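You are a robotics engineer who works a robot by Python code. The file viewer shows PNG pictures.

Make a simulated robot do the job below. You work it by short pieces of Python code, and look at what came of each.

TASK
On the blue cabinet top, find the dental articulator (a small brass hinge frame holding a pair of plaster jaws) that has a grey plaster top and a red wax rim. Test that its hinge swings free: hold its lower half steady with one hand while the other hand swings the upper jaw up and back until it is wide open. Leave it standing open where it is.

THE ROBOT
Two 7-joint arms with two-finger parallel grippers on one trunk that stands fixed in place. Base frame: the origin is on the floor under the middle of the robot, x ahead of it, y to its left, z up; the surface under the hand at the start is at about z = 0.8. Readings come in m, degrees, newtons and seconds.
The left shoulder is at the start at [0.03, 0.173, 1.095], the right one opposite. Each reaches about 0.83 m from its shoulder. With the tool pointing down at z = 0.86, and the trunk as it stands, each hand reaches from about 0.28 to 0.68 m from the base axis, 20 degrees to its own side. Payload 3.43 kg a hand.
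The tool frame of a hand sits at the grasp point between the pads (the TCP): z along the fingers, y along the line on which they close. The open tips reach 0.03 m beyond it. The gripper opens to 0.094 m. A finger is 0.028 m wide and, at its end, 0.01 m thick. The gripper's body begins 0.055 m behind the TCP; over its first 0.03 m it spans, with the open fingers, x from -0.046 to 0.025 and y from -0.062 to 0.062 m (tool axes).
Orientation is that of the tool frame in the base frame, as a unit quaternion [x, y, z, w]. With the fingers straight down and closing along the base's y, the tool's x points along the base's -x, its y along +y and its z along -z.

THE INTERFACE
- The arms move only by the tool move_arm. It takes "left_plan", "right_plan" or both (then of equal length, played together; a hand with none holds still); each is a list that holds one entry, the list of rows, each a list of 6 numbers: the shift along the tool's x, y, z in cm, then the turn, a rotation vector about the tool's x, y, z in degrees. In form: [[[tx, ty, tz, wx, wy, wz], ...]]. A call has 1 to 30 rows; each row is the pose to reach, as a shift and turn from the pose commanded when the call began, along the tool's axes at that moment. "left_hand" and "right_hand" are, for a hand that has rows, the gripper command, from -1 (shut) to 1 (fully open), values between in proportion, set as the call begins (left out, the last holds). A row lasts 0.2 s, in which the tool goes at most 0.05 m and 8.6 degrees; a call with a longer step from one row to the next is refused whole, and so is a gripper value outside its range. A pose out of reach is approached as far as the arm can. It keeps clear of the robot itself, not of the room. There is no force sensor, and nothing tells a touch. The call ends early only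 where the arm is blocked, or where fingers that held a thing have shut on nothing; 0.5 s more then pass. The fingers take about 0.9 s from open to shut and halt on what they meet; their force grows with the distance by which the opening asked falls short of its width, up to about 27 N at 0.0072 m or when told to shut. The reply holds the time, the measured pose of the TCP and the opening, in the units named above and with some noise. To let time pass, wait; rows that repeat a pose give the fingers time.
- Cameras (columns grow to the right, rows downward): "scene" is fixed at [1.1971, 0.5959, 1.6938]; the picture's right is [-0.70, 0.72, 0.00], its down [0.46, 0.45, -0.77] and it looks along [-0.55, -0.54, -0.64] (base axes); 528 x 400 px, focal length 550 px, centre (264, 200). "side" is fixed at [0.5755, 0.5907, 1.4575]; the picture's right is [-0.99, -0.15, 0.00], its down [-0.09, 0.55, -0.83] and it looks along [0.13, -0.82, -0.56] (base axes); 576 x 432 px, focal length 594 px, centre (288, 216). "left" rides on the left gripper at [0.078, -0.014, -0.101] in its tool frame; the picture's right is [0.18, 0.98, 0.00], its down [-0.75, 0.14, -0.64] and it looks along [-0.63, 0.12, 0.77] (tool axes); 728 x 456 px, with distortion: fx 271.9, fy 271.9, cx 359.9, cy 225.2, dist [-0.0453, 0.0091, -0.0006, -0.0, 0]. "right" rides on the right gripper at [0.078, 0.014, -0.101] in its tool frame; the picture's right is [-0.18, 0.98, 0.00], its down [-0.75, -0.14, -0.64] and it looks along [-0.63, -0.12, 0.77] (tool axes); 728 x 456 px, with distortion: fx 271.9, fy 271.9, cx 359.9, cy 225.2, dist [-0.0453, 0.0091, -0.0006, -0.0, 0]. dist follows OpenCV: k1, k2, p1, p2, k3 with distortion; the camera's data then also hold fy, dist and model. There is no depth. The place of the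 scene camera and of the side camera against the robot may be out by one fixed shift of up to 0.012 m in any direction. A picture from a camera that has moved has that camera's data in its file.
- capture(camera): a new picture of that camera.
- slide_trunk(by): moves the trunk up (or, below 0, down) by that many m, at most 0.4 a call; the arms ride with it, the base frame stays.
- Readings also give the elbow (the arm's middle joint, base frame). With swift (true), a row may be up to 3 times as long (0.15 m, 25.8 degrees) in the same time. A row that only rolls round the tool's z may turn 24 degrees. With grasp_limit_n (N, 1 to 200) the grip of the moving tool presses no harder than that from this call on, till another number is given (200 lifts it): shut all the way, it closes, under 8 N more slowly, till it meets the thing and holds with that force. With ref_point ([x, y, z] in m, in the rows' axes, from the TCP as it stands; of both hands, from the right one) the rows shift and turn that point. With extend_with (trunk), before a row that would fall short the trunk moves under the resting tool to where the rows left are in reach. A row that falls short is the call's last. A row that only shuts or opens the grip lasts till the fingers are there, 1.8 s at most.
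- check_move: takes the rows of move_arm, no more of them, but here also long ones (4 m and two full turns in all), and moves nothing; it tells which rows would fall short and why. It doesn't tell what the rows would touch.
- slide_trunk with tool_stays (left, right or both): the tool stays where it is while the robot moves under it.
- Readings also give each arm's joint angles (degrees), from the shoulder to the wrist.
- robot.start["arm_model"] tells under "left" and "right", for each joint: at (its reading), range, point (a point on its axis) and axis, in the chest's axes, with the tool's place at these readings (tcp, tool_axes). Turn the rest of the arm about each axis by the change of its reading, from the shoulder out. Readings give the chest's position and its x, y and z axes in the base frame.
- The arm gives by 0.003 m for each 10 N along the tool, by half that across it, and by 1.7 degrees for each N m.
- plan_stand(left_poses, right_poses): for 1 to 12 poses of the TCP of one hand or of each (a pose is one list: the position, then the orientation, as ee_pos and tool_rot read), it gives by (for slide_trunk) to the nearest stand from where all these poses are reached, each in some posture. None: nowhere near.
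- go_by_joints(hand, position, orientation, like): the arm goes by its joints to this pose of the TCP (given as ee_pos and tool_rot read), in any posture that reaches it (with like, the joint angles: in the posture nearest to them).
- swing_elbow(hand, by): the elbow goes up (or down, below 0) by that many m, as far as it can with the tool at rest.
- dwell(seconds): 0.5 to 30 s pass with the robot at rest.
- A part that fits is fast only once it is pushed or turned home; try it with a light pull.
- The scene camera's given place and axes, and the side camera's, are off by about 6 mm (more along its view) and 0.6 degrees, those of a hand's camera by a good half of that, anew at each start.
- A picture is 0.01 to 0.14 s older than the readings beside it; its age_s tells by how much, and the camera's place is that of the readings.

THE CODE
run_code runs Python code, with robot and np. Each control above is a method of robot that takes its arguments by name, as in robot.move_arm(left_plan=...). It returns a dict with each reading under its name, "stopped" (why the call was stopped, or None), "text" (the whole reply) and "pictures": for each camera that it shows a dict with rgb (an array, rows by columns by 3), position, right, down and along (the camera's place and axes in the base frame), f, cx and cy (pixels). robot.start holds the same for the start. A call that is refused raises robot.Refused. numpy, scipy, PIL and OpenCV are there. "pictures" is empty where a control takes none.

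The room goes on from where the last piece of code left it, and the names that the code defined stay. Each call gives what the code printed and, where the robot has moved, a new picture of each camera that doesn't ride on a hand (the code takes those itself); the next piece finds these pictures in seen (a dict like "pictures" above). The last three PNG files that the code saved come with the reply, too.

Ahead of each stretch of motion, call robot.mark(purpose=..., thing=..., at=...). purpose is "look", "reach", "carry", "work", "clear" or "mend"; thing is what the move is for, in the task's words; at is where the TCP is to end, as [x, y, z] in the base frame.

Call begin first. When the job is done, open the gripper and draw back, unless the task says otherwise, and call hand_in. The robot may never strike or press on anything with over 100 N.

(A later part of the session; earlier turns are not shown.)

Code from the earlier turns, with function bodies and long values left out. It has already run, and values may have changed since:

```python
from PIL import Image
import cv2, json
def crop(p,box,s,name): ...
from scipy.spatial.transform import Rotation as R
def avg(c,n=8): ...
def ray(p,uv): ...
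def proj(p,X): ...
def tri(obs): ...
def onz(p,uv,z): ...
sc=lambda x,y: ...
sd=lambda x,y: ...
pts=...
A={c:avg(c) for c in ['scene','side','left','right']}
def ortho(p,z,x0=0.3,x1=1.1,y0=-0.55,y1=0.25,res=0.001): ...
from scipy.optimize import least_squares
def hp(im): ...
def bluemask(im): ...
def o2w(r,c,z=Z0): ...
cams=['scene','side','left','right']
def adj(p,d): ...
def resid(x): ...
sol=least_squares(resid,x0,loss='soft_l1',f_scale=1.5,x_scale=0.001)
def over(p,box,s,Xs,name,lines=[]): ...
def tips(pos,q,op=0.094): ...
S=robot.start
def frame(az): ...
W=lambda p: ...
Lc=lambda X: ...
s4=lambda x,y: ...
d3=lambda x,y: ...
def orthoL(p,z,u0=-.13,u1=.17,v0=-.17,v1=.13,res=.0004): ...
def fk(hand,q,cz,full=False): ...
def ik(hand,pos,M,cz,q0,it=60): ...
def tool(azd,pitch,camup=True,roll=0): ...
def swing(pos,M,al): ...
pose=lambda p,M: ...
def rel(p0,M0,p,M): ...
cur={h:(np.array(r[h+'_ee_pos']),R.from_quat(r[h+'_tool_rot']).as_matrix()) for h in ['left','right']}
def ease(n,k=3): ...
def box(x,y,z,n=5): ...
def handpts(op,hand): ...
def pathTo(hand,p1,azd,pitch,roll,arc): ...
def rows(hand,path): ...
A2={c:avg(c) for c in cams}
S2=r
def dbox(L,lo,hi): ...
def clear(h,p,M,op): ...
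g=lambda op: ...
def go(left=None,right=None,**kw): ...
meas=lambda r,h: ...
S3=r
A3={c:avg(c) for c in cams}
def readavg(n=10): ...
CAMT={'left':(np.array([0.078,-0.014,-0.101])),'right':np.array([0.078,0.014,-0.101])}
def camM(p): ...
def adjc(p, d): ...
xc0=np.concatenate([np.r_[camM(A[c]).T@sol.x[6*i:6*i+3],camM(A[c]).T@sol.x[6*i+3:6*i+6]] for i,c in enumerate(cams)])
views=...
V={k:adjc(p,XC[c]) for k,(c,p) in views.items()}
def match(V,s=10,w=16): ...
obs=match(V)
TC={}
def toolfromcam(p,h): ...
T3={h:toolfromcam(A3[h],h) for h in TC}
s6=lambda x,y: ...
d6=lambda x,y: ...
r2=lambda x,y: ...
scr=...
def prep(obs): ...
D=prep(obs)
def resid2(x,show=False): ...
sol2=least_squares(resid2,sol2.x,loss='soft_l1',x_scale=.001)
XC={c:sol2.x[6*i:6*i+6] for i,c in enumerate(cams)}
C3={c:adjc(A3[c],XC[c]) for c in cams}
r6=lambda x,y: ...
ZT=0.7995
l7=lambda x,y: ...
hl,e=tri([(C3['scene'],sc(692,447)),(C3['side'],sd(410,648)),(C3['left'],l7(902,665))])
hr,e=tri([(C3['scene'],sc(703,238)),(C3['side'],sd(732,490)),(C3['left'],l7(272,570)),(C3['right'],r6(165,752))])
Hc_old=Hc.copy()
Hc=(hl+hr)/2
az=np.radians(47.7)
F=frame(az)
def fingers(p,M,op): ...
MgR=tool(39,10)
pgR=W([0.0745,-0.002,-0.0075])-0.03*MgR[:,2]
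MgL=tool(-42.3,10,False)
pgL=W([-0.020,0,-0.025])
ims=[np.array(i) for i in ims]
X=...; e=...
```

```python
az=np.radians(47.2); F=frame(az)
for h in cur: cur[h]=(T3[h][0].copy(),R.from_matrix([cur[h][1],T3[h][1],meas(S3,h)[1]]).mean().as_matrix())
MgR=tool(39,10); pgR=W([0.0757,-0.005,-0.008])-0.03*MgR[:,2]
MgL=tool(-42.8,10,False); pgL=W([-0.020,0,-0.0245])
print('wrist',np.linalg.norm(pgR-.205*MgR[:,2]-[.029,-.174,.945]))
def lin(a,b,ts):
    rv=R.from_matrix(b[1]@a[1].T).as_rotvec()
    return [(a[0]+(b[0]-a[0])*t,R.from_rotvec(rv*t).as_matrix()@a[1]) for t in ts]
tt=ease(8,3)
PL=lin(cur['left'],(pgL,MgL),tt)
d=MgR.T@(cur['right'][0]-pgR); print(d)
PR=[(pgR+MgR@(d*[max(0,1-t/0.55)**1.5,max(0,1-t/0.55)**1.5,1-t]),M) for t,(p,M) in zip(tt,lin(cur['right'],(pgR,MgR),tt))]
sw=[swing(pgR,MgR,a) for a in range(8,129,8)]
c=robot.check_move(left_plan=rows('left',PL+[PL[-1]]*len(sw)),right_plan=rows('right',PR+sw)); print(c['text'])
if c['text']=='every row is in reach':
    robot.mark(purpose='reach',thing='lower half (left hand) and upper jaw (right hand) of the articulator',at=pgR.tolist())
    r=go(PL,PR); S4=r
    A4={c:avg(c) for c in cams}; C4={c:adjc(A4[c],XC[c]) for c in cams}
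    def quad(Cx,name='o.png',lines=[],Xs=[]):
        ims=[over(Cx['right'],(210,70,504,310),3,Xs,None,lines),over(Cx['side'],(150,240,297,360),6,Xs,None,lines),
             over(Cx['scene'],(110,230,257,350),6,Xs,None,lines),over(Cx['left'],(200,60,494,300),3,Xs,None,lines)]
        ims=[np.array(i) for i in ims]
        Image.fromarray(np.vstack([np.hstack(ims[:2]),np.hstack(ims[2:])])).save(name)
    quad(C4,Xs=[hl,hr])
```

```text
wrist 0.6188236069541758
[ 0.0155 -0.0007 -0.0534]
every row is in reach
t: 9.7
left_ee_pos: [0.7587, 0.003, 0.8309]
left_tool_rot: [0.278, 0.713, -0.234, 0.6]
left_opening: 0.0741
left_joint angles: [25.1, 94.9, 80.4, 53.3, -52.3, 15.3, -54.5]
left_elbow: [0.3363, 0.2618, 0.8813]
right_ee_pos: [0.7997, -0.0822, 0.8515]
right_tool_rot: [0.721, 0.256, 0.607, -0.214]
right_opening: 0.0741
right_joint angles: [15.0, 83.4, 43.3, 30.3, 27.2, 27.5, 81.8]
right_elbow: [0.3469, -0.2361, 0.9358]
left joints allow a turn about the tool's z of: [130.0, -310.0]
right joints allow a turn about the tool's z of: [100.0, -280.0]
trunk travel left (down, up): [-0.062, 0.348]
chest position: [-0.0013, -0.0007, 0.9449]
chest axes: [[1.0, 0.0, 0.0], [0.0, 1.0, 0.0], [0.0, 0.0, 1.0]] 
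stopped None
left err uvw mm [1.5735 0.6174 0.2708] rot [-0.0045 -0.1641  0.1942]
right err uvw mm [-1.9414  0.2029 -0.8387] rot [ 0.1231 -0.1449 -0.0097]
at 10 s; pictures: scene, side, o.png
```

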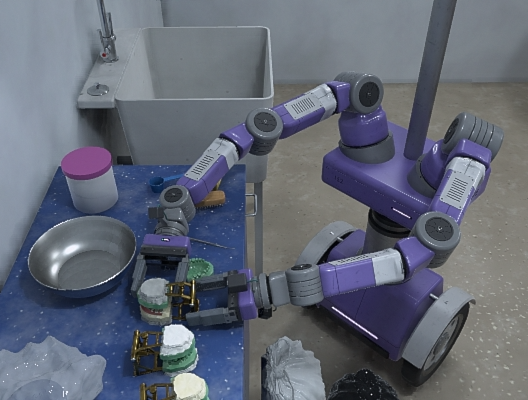

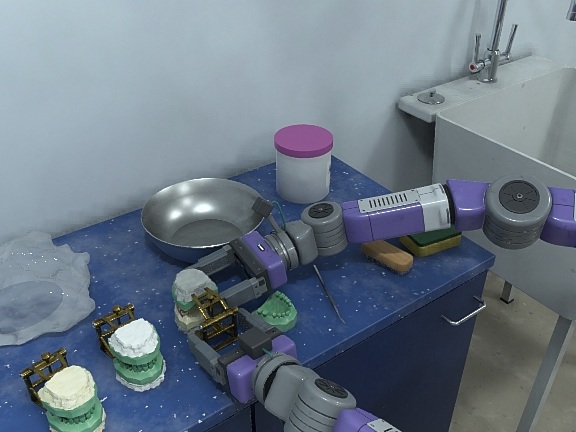

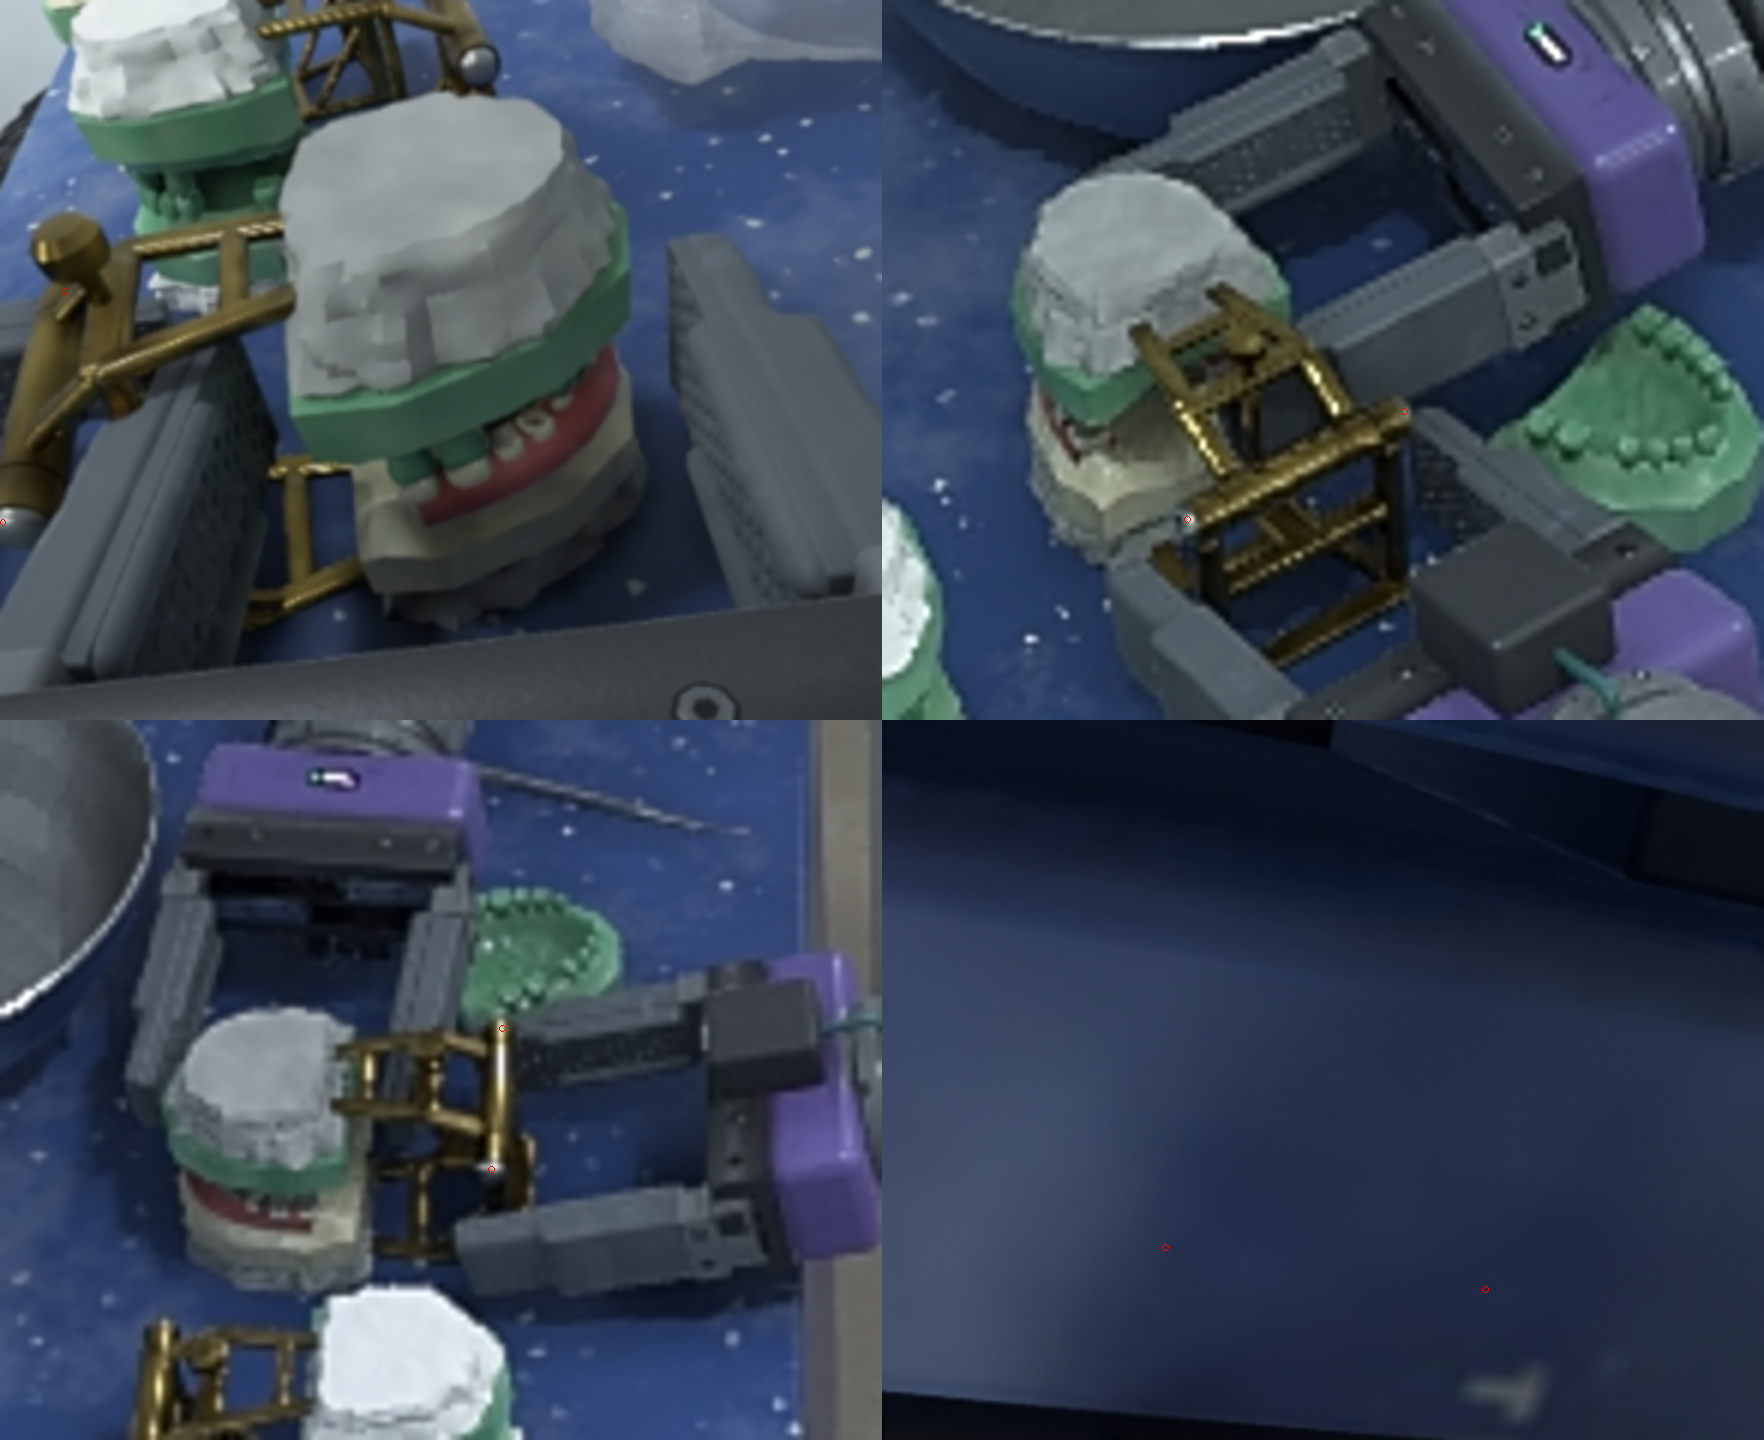

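```python
def actual(Ax,Sx,h):
    p,M=toolfromcam(Ax[h],h); p2=Ax[h]['position']-M@TC[h][0]; pm,Mm=meas(Sx,h)
    return (p2+pm)/2,R.from_matrix([M,Mm]).mean().as_matrix()
for h in cur:
    a=actual(A4,S4,h); print(h,(a[0]-cur[h][0])@F*1000); cur[h]=(a[0],cur[h][1])
pL=cur['left'][0]-F[:,1]*Lc(cur['left'][0])[1]
robot.mark(purpose='reach',thing='lower half of the articulator',at=pL.tolist())
r=go(left=[(pL,MgL)]*4,left_hand=-1,grasp_limit_n=25)
pR=cur['right'][0]+MgR[:,1]*((pgR-cur['right'][0])@MgR[:,1])
robot.mark(purpose='reach',thing='upper jaw of the articulator',at=pR.tolist())
r=go(right=[(pR,MgR)]*4,right_hand=-1,grasp_limit_n=9); S5=r
A5={c:avg(c) for c in cams}; C5={c:adjc(A5[c],XC[c]) for c in cams}
quad(C5,Xs=[hl,hr])
```

```text
left [ 1.6772  0.3127 -0.2045]
right [-1.0236  0.0531 -0.8172]
t: 11.0
left_ee_pos: [0.7584, 0.0029, 0.8309]
left_tool_rot: [0.278, 0.713, -0.234, 0.6]
left_opening: 0.0578
left_joint angles: [25.2, 94.9, 80.3, 53.4, -52.3, 15.3, -54.5]
left_elbow: [0.3363, 0.2618, 0.8813]
right_ee_pos: [0.7998, -0.0823, 0.8515]
right_tool_rot: [0.721, 0.255, 0.608, -0.213]
right_opening: 0.0741
right_joint angles: [15.0, 83.4, 43.3, 30.4, 27.2, 27.4, 81.8]
right_elbow: [0.3476, -0.2322, 0.9349]
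left joints allow a turn about the tool's z of: [130.0, -310.0]
trunk travel left (down, up): [-0.062, 0.348]
chest position: [-0.0013, -0.0007, 0.9449]
chest axes: [[1.0, 0.0, 0.0], [0.0, 1.0, 0.0], [0.0, 0.0, 1.0]] 
stopped None
left err uvw mm [-0.256   0.3402  0.4753] rot [-0.0045 -0.1641  0.1942]
right err uvw mm [-0.7765  0.1444 -0.0215] rot [ 0.1943 -0.1982 -0.1864]
t: 12.3
left_ee_pos: [0.7584, 0.0029, 0.8309]
left_tool_rot: [0.278, 0.712, -0.235, 0.6]
left_opening: 0.0578
left_joint angles: [25.2, 94.8, 80.3, 53.5, -52.3, 15.3, -54.5]
left_elbow: [0.3363, 0.2618, 0.8813]
right_ee_pos: [0.8002, -0.0832, 0.8518]
right_tool_rot: [0.721, 0.256, 0.608, -0.214]
right_opening: 0.0592
right_joint angles: [14.3, 83.9, 42.7, 28.4, 27.0, 28.5, 82.6]
right_elbow: [0.3468, -0.2286, 0.9333]
right joints allow a turn about the tool's z of: [90.0, -280.0]
trunk travel left (down, up): [-0.062, 0.348]
chest position: [-0.0013, -0.0007, 0.9449]
chest axes: [[1.0, 0.0, 0.0], [0.0, 1.0, 0.0001], [0.0, -0.0001, 1.0]] 
stopped None
left err uvw mm [-0.256   0.3402  0.4753] rot [-0.0594 -0.2648  0.0936]
right err uvw mm [-0.8817 -0.0986  0.2785] rot [ 0.2008 -0.1856 -0.0342]
at 12 s; pictures: scene, side, o.png
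```

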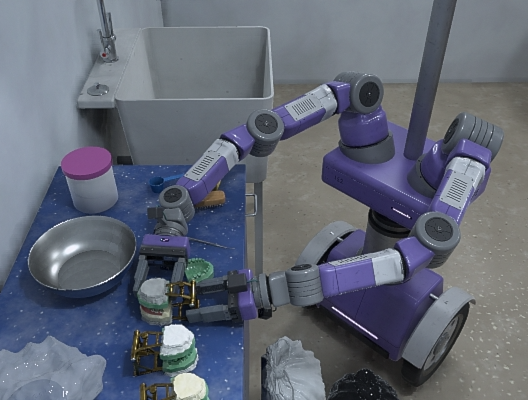

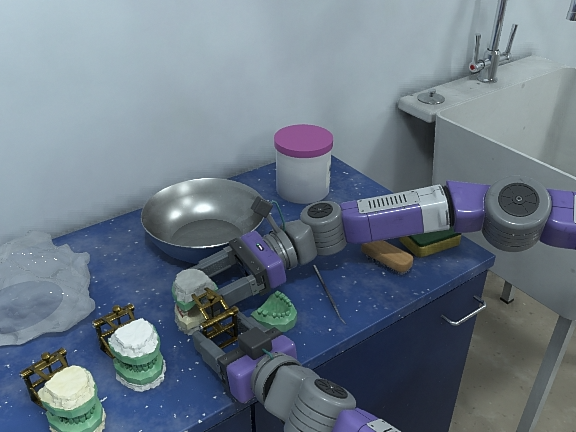

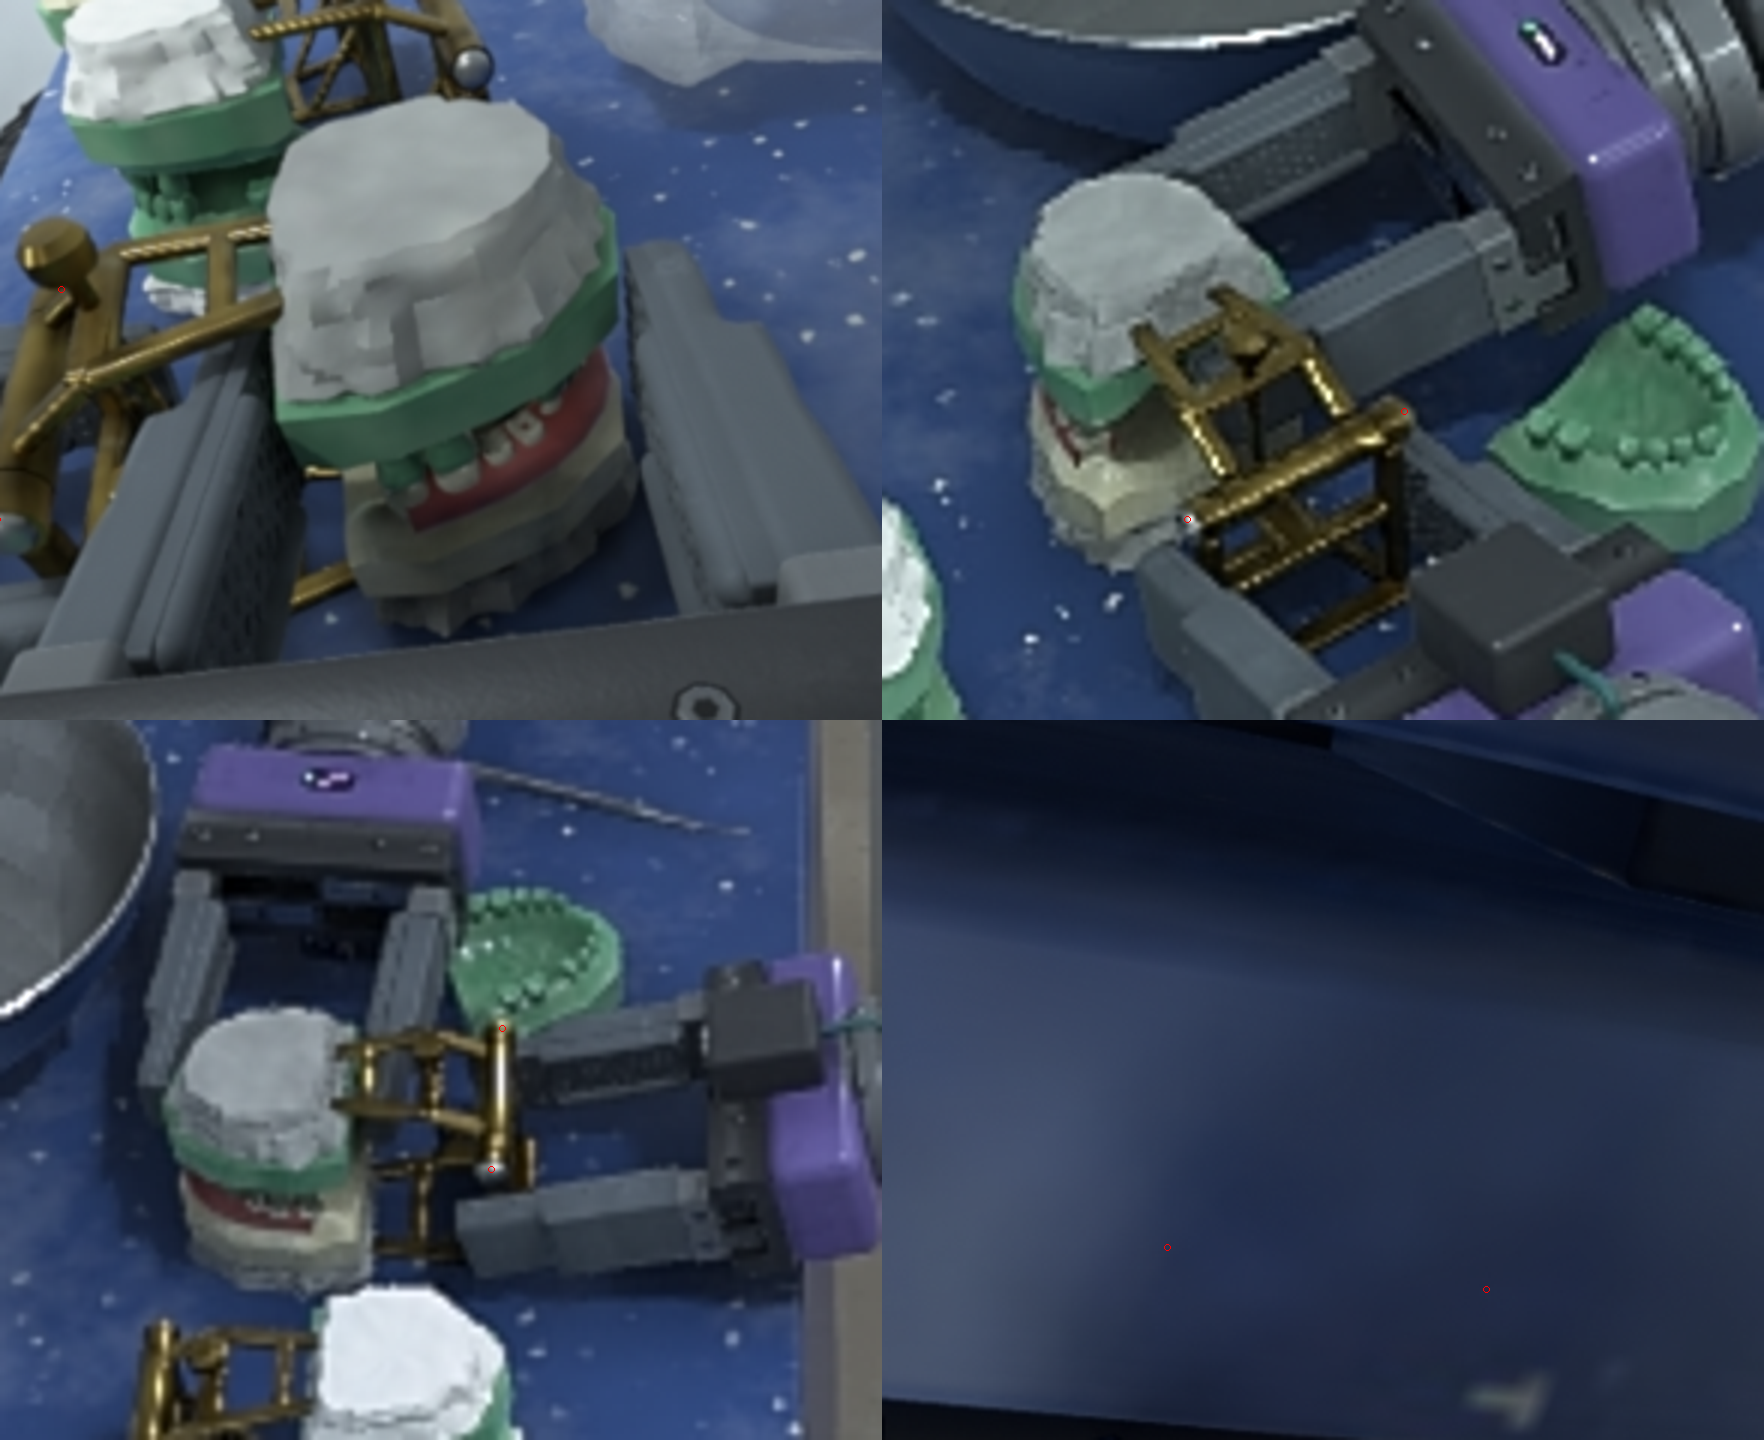

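```python
th=np.linspace(0,2*np.pi,25)
ring=lambda v,r_=0.0042:W(np.c_[r_*np.cos(th),np.full(25,v),r_*np.sin(th)])
knob=Hc_old+frame(np.radians(47))@[0.0217,-0.0006,0.0192]
ims=[np.array(over(Cx['right'],(190,130,290,280),7,[hl,hr,knob],None,[ring(-.029),ring(-.02),ring(.029)])) for Cx in (C4,C5)]
Image.fromarray(np.hstack(ims)).save('r.png')
for h in cur: print(h,(actual(A5,S5,h)[0]-cur[h][0])@F*1000)
print((A5['right']['position']-A4['right']['position'])@F*1000,np.degrees(R.from_matrix(camM(A5['right'])@camM(A4['right']).T).as_rotvec())@F)
```

```text
left [-0.161   0.0154 -0.0279]
right [-0.1162 -0.3667 -0.0144]
[ 0.8262 -0.5978 -0.3   ] [-0.0198  0.0329  0.0208]
at 12 s; pictures: r.png
```

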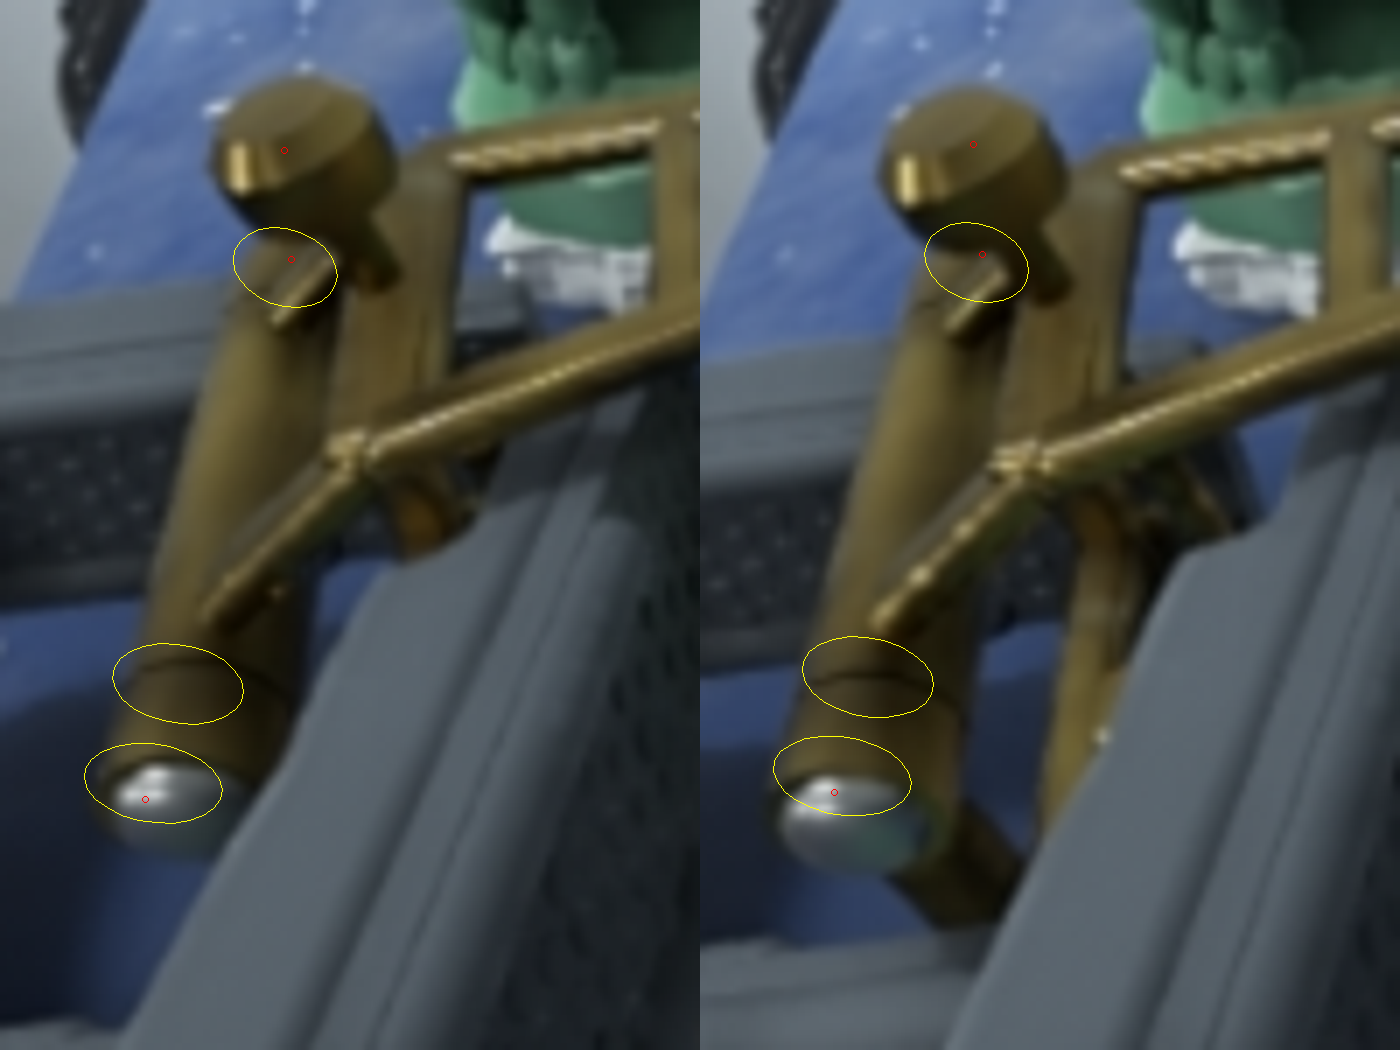

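```python
Hc=Hc+F@[0.0002,0,-0.0009]
G0=(cur['right'][0].copy(),cur['right'][1].copy())
def arc(a0,a1,n): return [swing(*G0,a0+(a1-a0)*t) for t in ease(n,2)]
robot.mark(purpose='work',thing='upper jaw of the articulator',at=swing(*G0,50)[0].tolist())
r=go(right=arc(0,50,11)); S6=r
A6={c:avg(c) for c in cams}; C6={c:adjc(A6[c],XC[c]) for c in cams}
Fo=frame(np.radians(47)); Wo=lambda p:Hc_old+np.array(p)@Fo.T
UP=Wo([[0.0217,-0.0006,0.0192],[0.0506,0.0292,-0.0128],[0.05,-0.0283,-0.0002],[0.0522,0.0135,0.0074],[0.0533,-0.0092,0.008],[0.108,0,-0.012]])
LO=np.vstack([Wo([[0.0462,0.0313,-0.0389],[0.0499,-0.0283,-0.0402],[-0.0029,-0.0268,-0.0595]]),hl,hr])
def model(a): return list(LO)+[swing(p,np.eye(3),a)[0] for p in UP]
def quad(Cx,name='o.png',lines=[],Xs=[]):
    ims=[over(Cx['right'],(190,70,484,310),3,Xs,None,lines),over(Cx['side'],(150,235,297,355),6,Xs,None,lines),
         over(Cx['scene'],(115,220,262,340),6,Xs,None,lines),Image.fromarray(Cx['right']['rgb']).resize((882,552)).crop((0,0,882,720))]
    ims=[np.array(i) for i in ims]
    Image.fromarray(np.vstack([np.hstack(ims[:2]),np.hstack(ims[2:])])).save(name)
quad(C6,Xs=model(50))
```

```text
t: 15.0
left_ee_pos: [0.7585, 0.0028, 0.8309]
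left_tool_rot: [0.279, 0.712, -0.235, 0.6]
left_opening: 0.0578
left_joint angles: [25.1, 94.8, 80.2, 53.5, -52.3, 15.2, -54.4]
left_elbow: [0.3351, 0.2598, 0.8777]
right_ee_pos: [0.7841, -0.0674, 0.9073]
right_tool_rot: [0.527, 0.472, 0.701, 0.092]
right_opening: 0.0587
right_joint angles: [26.4, 85.3, 72.5, 53.2, 12.1, 7.9, 24.8]
right_elbow: [0.3346, -0.2842, 0.9224]
right joints allow a turn about the tool's z of: [190.0, -260.0]
trunk travel left (down, up): [-0.062, 0.348]
chest position: [-0.0012, -0.0007, 0.9449]
chest axes: [[1.0, 0.0, -0.0001], [0.0, 1.0, 0.0], [0.0001, 0.0, 1.0]] 
stopped None
left err uvw mm [-0.1146  0.3348  0.4753] rot [ 0.0092 -0.2379  0.0119]
right err uvw mm [-0.0447  0.5553  0.2131] rot [ 0.1842 -0.0607  0.0756]
at 15 s; pictures: scene, side, o.png
```

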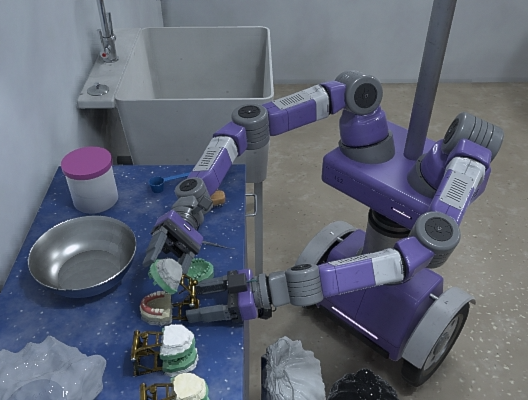

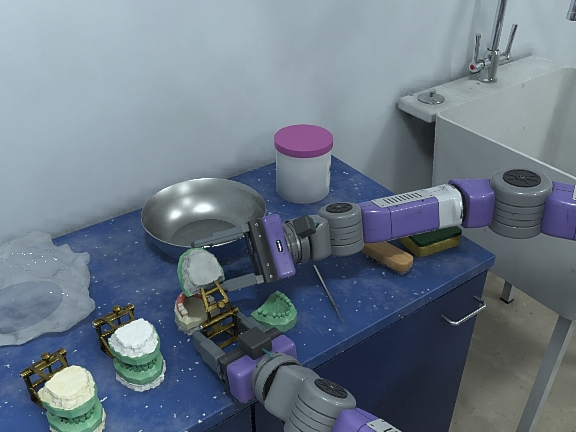

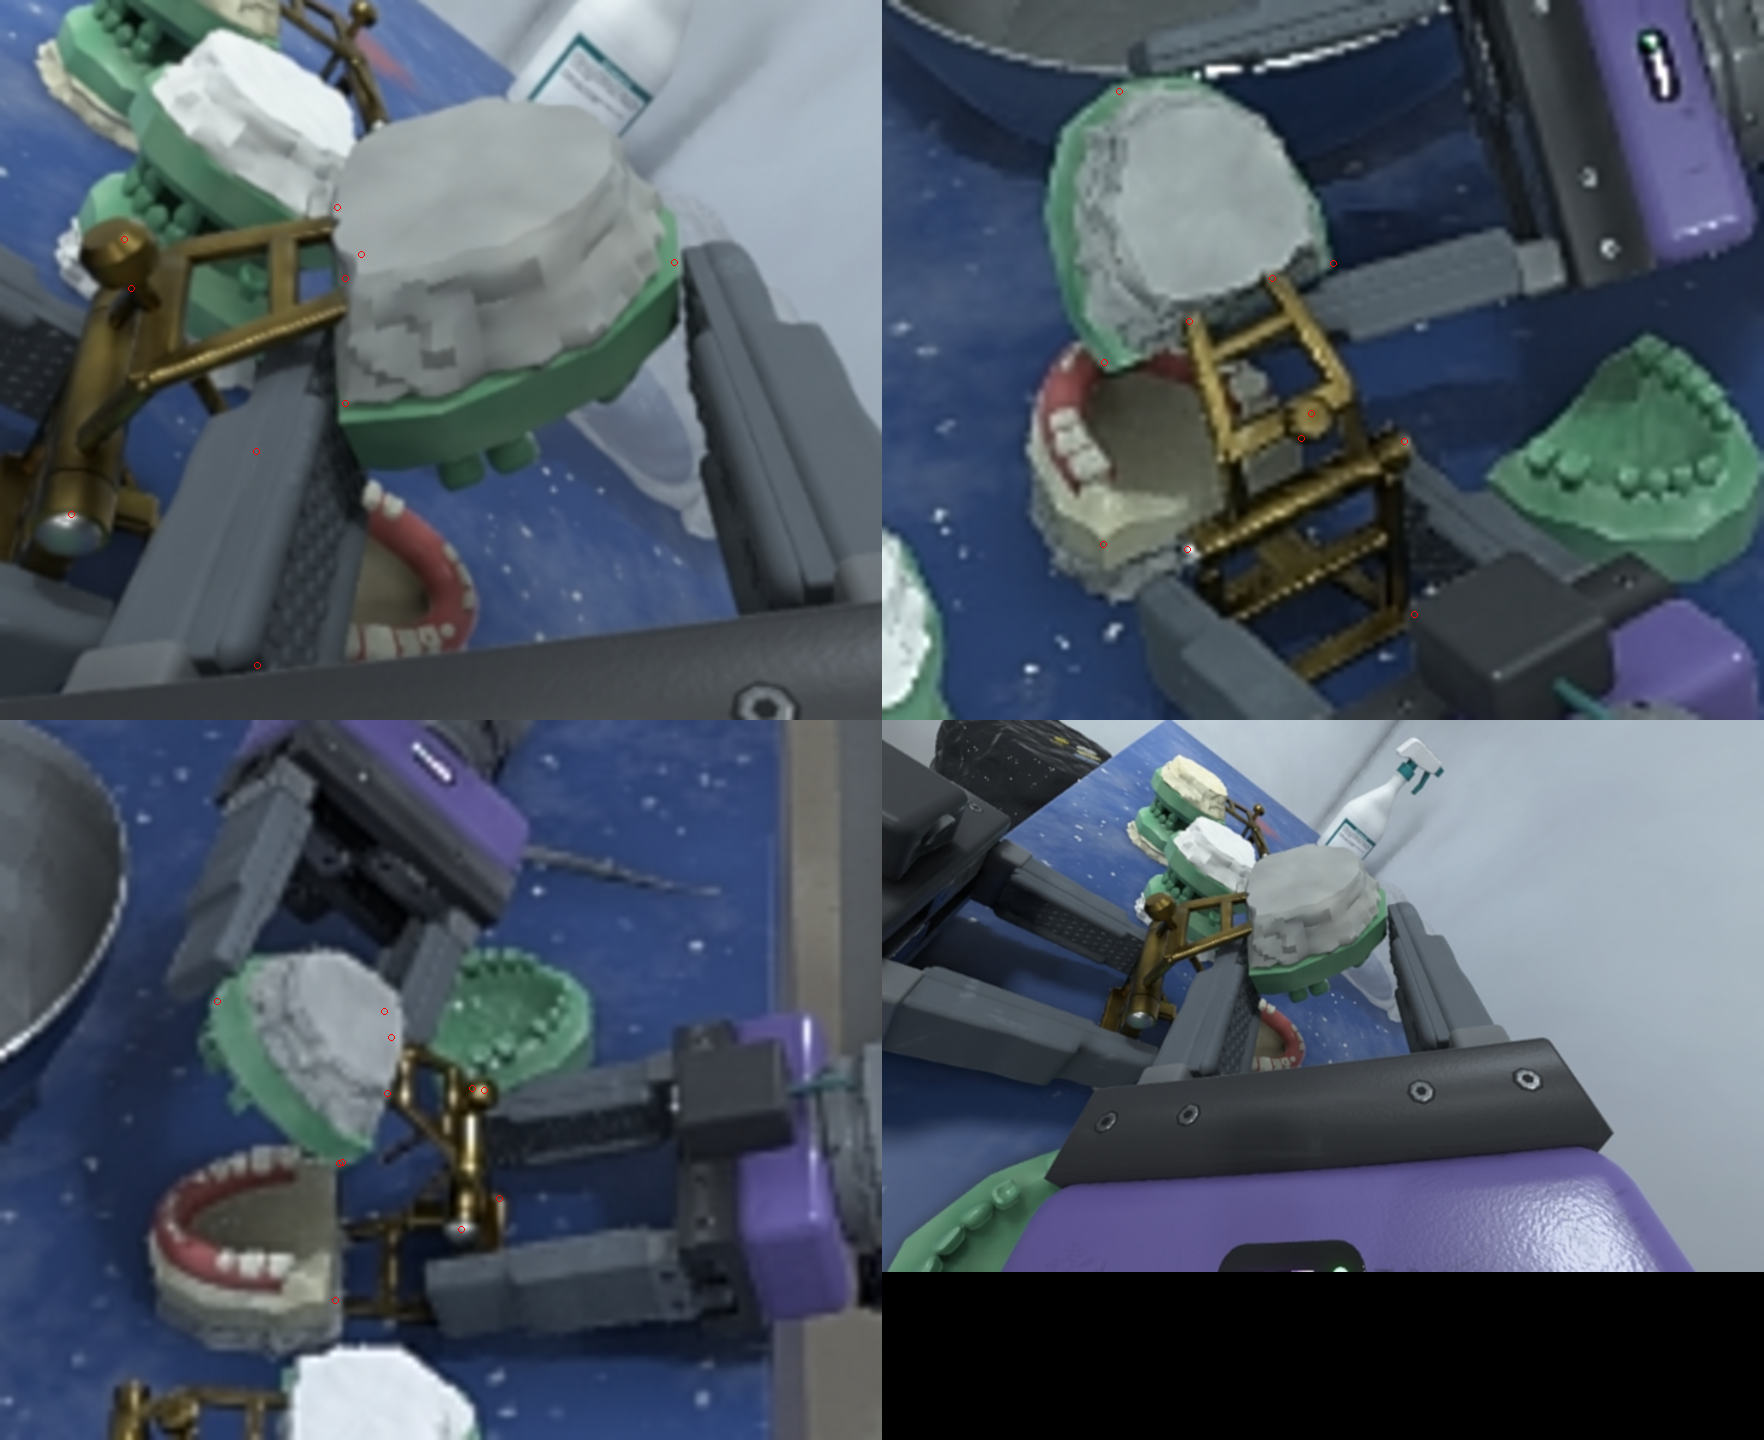

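```python
corner=onz(C6['side'],(494,257),ZT); print('corner',corner,Lc(corner))
for n,q in [('sponge',[(401,227),(443,215),(461,232),(418,245)]),('brush',[(364,240),(372,236),(412,257),(402,264)])]:
    print(n,[Lc(onz(C6['side'],uv,0.835))[:2] for uv in q])
def armclear(q):
    p,M,pts_,axs=fk('right',q,0.945,True); e,w=pts_[3],pts_[5]; out={}
    for n,X,rad in [('elbow',e+np.outer(np.linspace(-.03,.03,5),axs[3]),.05),('fore',e+np.outer(np.linspace(.15,.9,12),w-e),.04),('wrist',w+np.outer(np.linspace(-.02,.02,5),axs[5]),.037)]:
        L=Lc(X);L[:,2]=X[:,2]
        out[n]=[round(float(dbox(L,*b)-rad),3) for b in [((-.115,-.51,0),(.4,.5,.8)),((-.07,-.345,0),(.03,-.3,.837)),((-.06,-.47,0),(.02,-.36,.837))]]
    return e,out
q0=np.array(S6['right_joint angles'])
def lift(q,dz):
    q=q.copy(); p,M,pt,_=fk('right',q,.945,True); z1=pt[3][2]+dz
    while True:
        _,_,pt,ax=fk('right',q,.945,True)
        if pt[3][2]>=z1: return q
        J=np.vstack([np.cross(ax,p-pt).T,ax.T]); n=np.linalg.svd(J)[2][-1]
        if fk('right',q+n,.945,True)[2][3][2]<pt[3][2]: n=-n
        q,_=ik('right',p,M,.945,q+n)
for dz in [0,0.08]:
    q=lift(q0,dz); print(dz,q.round())
    for a in range(55,131,5):
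        q,e=ik('right',*swing(*G0,a),.945,q)
        if a%10==0: print(a,q.round(),*armclear(q))
```

```text
corner [ 0.3475 -0.2942  0.7995] [-0.1184 -0.4968 -0.0547]
sponge [array([ 0.0141, -0.3937]), array([-0.0067, -0.4841]), array([-0.0618, -0.4671]), array([-0.0412, -0.3773])]
brush [array([ 0.0262, -0.3135]), array([ 0.0262, -0.3329]), array([-0.0578, -0.3439]), array([-0.0606, -0.3168])]
0 [26. 85. 72. 53. 12.  8. 25.]
60 [28. 87. 77. 57.  6.  6. 16.] [ 0.3303 -0.2908  0.9098] {'elbow': [0.033, 0.128, 0.045], 'fore': [0.068, 0.031, 0.032], 'wrist': [0.051, 0.048, 0.1]}
70 [30. 90. 82. 60.  0.  4.  8.] [ 0.3275 -0.2933  0.8969] {'elbow': [0.022, 0.128, 0.043], 'fore': [0.058, 0.025, 0.025], 'wrist': [0.049, 0.047, 0.1]}
80 [31. 92. 85. 63. -6.  4.  1.] [ 0.3247 -0.2941  0.8836] {'elbow': [0.012, 0.129, 0.043], 'fore': [0.046, 0.018, 0.018], 'wrist': [0.045, 0.045, 0.099]}
90 [ 32.  95.  88.  65. -12.   4.  -7.] [ 0.3219 -0.2935  0.8703] {'elbow': [0.003, 0.13, 0.044], 'fore': [0.035, 0.01, 0.012], 'wrist': [0.04, 0.043, 0.098]}
100 [ 32.  98.  91.  67. -18.   5. -14.] [ 0.319  -0.2915  0.857 ] {'elbow': [-0.002, 0.132, 0.045], 'fore': [0.023, 0.002, 0.006], 'wrist': [0.034, 0.04, 0.097]}
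110 [ 33. 100.  93.  68. -24.   7. -21.] [ 0.316  -0.2883  0.8439] {'elbow': [-0.004, 0.133, 0.045], 'fore': [0.012, -0.006, 0.001], 'wrist': [0.026, 0.038, 0.095]}
120 [ 33. 103.  96.  69. -29.   9. -28.] [ 0.3128 -0.2839  0.831 ] {'elbow': [-0.004, 0.135, 0.045], 'fore': [0.003, -0.014, -0.001], 'wrist': [0.018, 0.035, 0.094]}
130 [ 33. 106.  98.  69. -34.  12. -36.] [ 0.3096 -0.2786  0.8187] {'elbow': [-0.004, 0.137, 0.047], 'fore': [-0.006, -0.021, -0.001], 'wrist': [0.009, 0.034, 0.092]}
0.08 [ 13.  70.  26.  53.  97.  27. -18.]
60 [ 14.  69.  28.  57. 102.  28. -35.] [ 0.3368 -0.2593  1.006 ] {'elbow': [0.136, 0.171, 0.118], 'fore': [0.077, 0.05, 0.073], 'wrist': [0.062, 0.057, 0.107]}
70 [ 14.  68.  28.  60. 107.  30. -50.] [ 0.3352 -0.2621  1.0098] {'elbow': [0.139, 0.175, 0.122], 'fore': [0.076, 0.049, 0.072], 'wrist': [0.062, 0.057, 0.106]}
80 [ 14.  67.  28.  63. 110.  34. -63.] [ 0.3342 -0.263   1.0132] {'elbow': [0.143, 0.178, 0.125], 'fore': [0.073, 0.046, 0.071], 'wrist': [0.06, 0.055, 0.103]}
90 [ 14.  67.  27.  65. 112.  37. -75.] [ 0.3337 -0.2625  1.0158] {'elbow': [0.146, 0.18, 0.128], 'fore': [0.069, 0.043, 0.069], 'wrist': [0.055, 0.052, 0.101]}
100 [ 14.  67.  26.  67. 113.  40. -85.] [ 0.3338 -0.2611  1.0172] {'elbow': [0.148, 0.181, 0.129], 'fore': [0.063, 0.038, 0.066], 'wrist': [0.049, 0.048, 0.098]}
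110 [ 13.  67.  25.  68. 113.  43. -95.] [ 0.3344 -0.259   1.0173] {'elbow': [0.148, 0.181, 0.13], 'fore': [0.056, 0.032, 0.062], 'wrist': [0.041, 0.043, 0.096]}
120 [  12.   67.   23.   69.  112.   46. -104.] [ 0.3354 -0.2563  1.0162] {'elbow': [0.148, 0.179, 0.13], 'fore': [0.049, 0.026, 0.058], 'wrist': [0.033, 0.039, 0.093]}
130 [  12.   68.   21.   69.  110.   49. -113.] [ 0.3368 -0.253   1.0139] {'elbow': [0.146, 0.177, 0.128], 'fore': [0.04, 0.019, 0.054], 'wrist': [0.023, 0.035, 0.091]}
at 15 s; pictures: none, as the robot has not moved
```

```python
robot.mark(purpose='work',thing='upper jaw of the articulator',at=swing(*G0,92)[0].tolist())
r=robot.swing_elbow(hand='right',by=0.08); print(r['text'])
p,M=meas(r,'right'); print((p-cur['right'][0])@F*1000,np.degrees(R.from_matrix(M@cur['right'][1].T).as_rotvec())@F)
ok=r['right_elbow'][2]>0.98 and np.linalg.norm(p-cur['right'][0])<0.002 and r['right_opening']>0.056
c=robot.check_move(right_plan=rows('right',arc(50,92,10))); print(c['text'])
if ok and c['text']=='every row is in reach':
    r=go(right=arc(50,92,10)); ang=92
else: ang=50
S7=r
A7={c:avg(c) for c in cams}; C7={c:adjc(A7[c],XC[c]) for c in cams}
quad(C7,Xs=model(ang))
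```

```text
t: 17.0
left_ee_pos: [0.7585, 0.003, 0.8309]
left_tool_rot: [0.279, 0.712, -0.235, 0.6]
left_opening: 0.0578
left_joint angles: [25.1, 94.9, 80.6, 53.4, -53.1, 15.4, -54.0]
left_elbow: [0.3328, 0.2589, 0.8797]
right_ee_pos: [0.7841, -0.0676, 0.907]
right_tool_rot: [0.526, 0.472, 0.701, 0.092]
right_opening: 0.0587
right_joint angles: [14.3, 70.6, 29.1, 53.2, 94.5, 25.6, -18.7]
right_elbow: [0.3396, -0.2561, 0.9955]
trunk travel left (down, up): [-0.062, 0.348]
chest position: [0.0002, 0.0003, 0.9449]
chest axes: [[1.0, -0.0001, 0.0], [0.0001, 1.0, -0.0002], [0.0, 0.0002, 1.0]]
[ 0.0912  0.4085 -0.0869] [ 0.2311 -0.1268  0.1297]
every row is in reach
t: 19.4
left_ee_pos: [0.7586, 0.0031, 0.8309]
left_tool_rot: [0.278, 0.712, -0.236, 0.6]
left_opening: 0.0578
left_joint angles: [25.2, 95.0, 80.7, 53.4, -53.0, 15.5, -54.0]
left_elbow: [0.3346, 0.2589, 0.8767]
right_ee_pos: [0.7489, -0.0364, 0.9261]
right_tool_rot: [0.286, 0.585, 0.677, 0.341]
right_opening: 0.0587
right_joint angles: [16.0, 68.1, 31.2, 65.4, 110.3, 35.6, -79.0]
right_elbow: [0.333, -0.2686, 1.0067]
right joints allow a turn about the tool's z of: [250.0, -100.0]
trunk travel left (down, up): [-0.062, 0.348]
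chest position: [0.0003, 0.0002, 0.945]
chest axes: [[1.0, 0.0, -0.0001], [0.0, 1.0, 0.0001], [0.0001, -0.0001, 1.0]] 
stopped None
left err uvw mm [-0.2451  0.6229  0.4753] rot [-0.1411 -0.2968  0.025 ]
right err uvw mm [ 0.7342 -0.6154  0.5469] rot [ 0.2278 -0.1638 -0.1903]
at 19 s; pictures: scene, side, o.png
```

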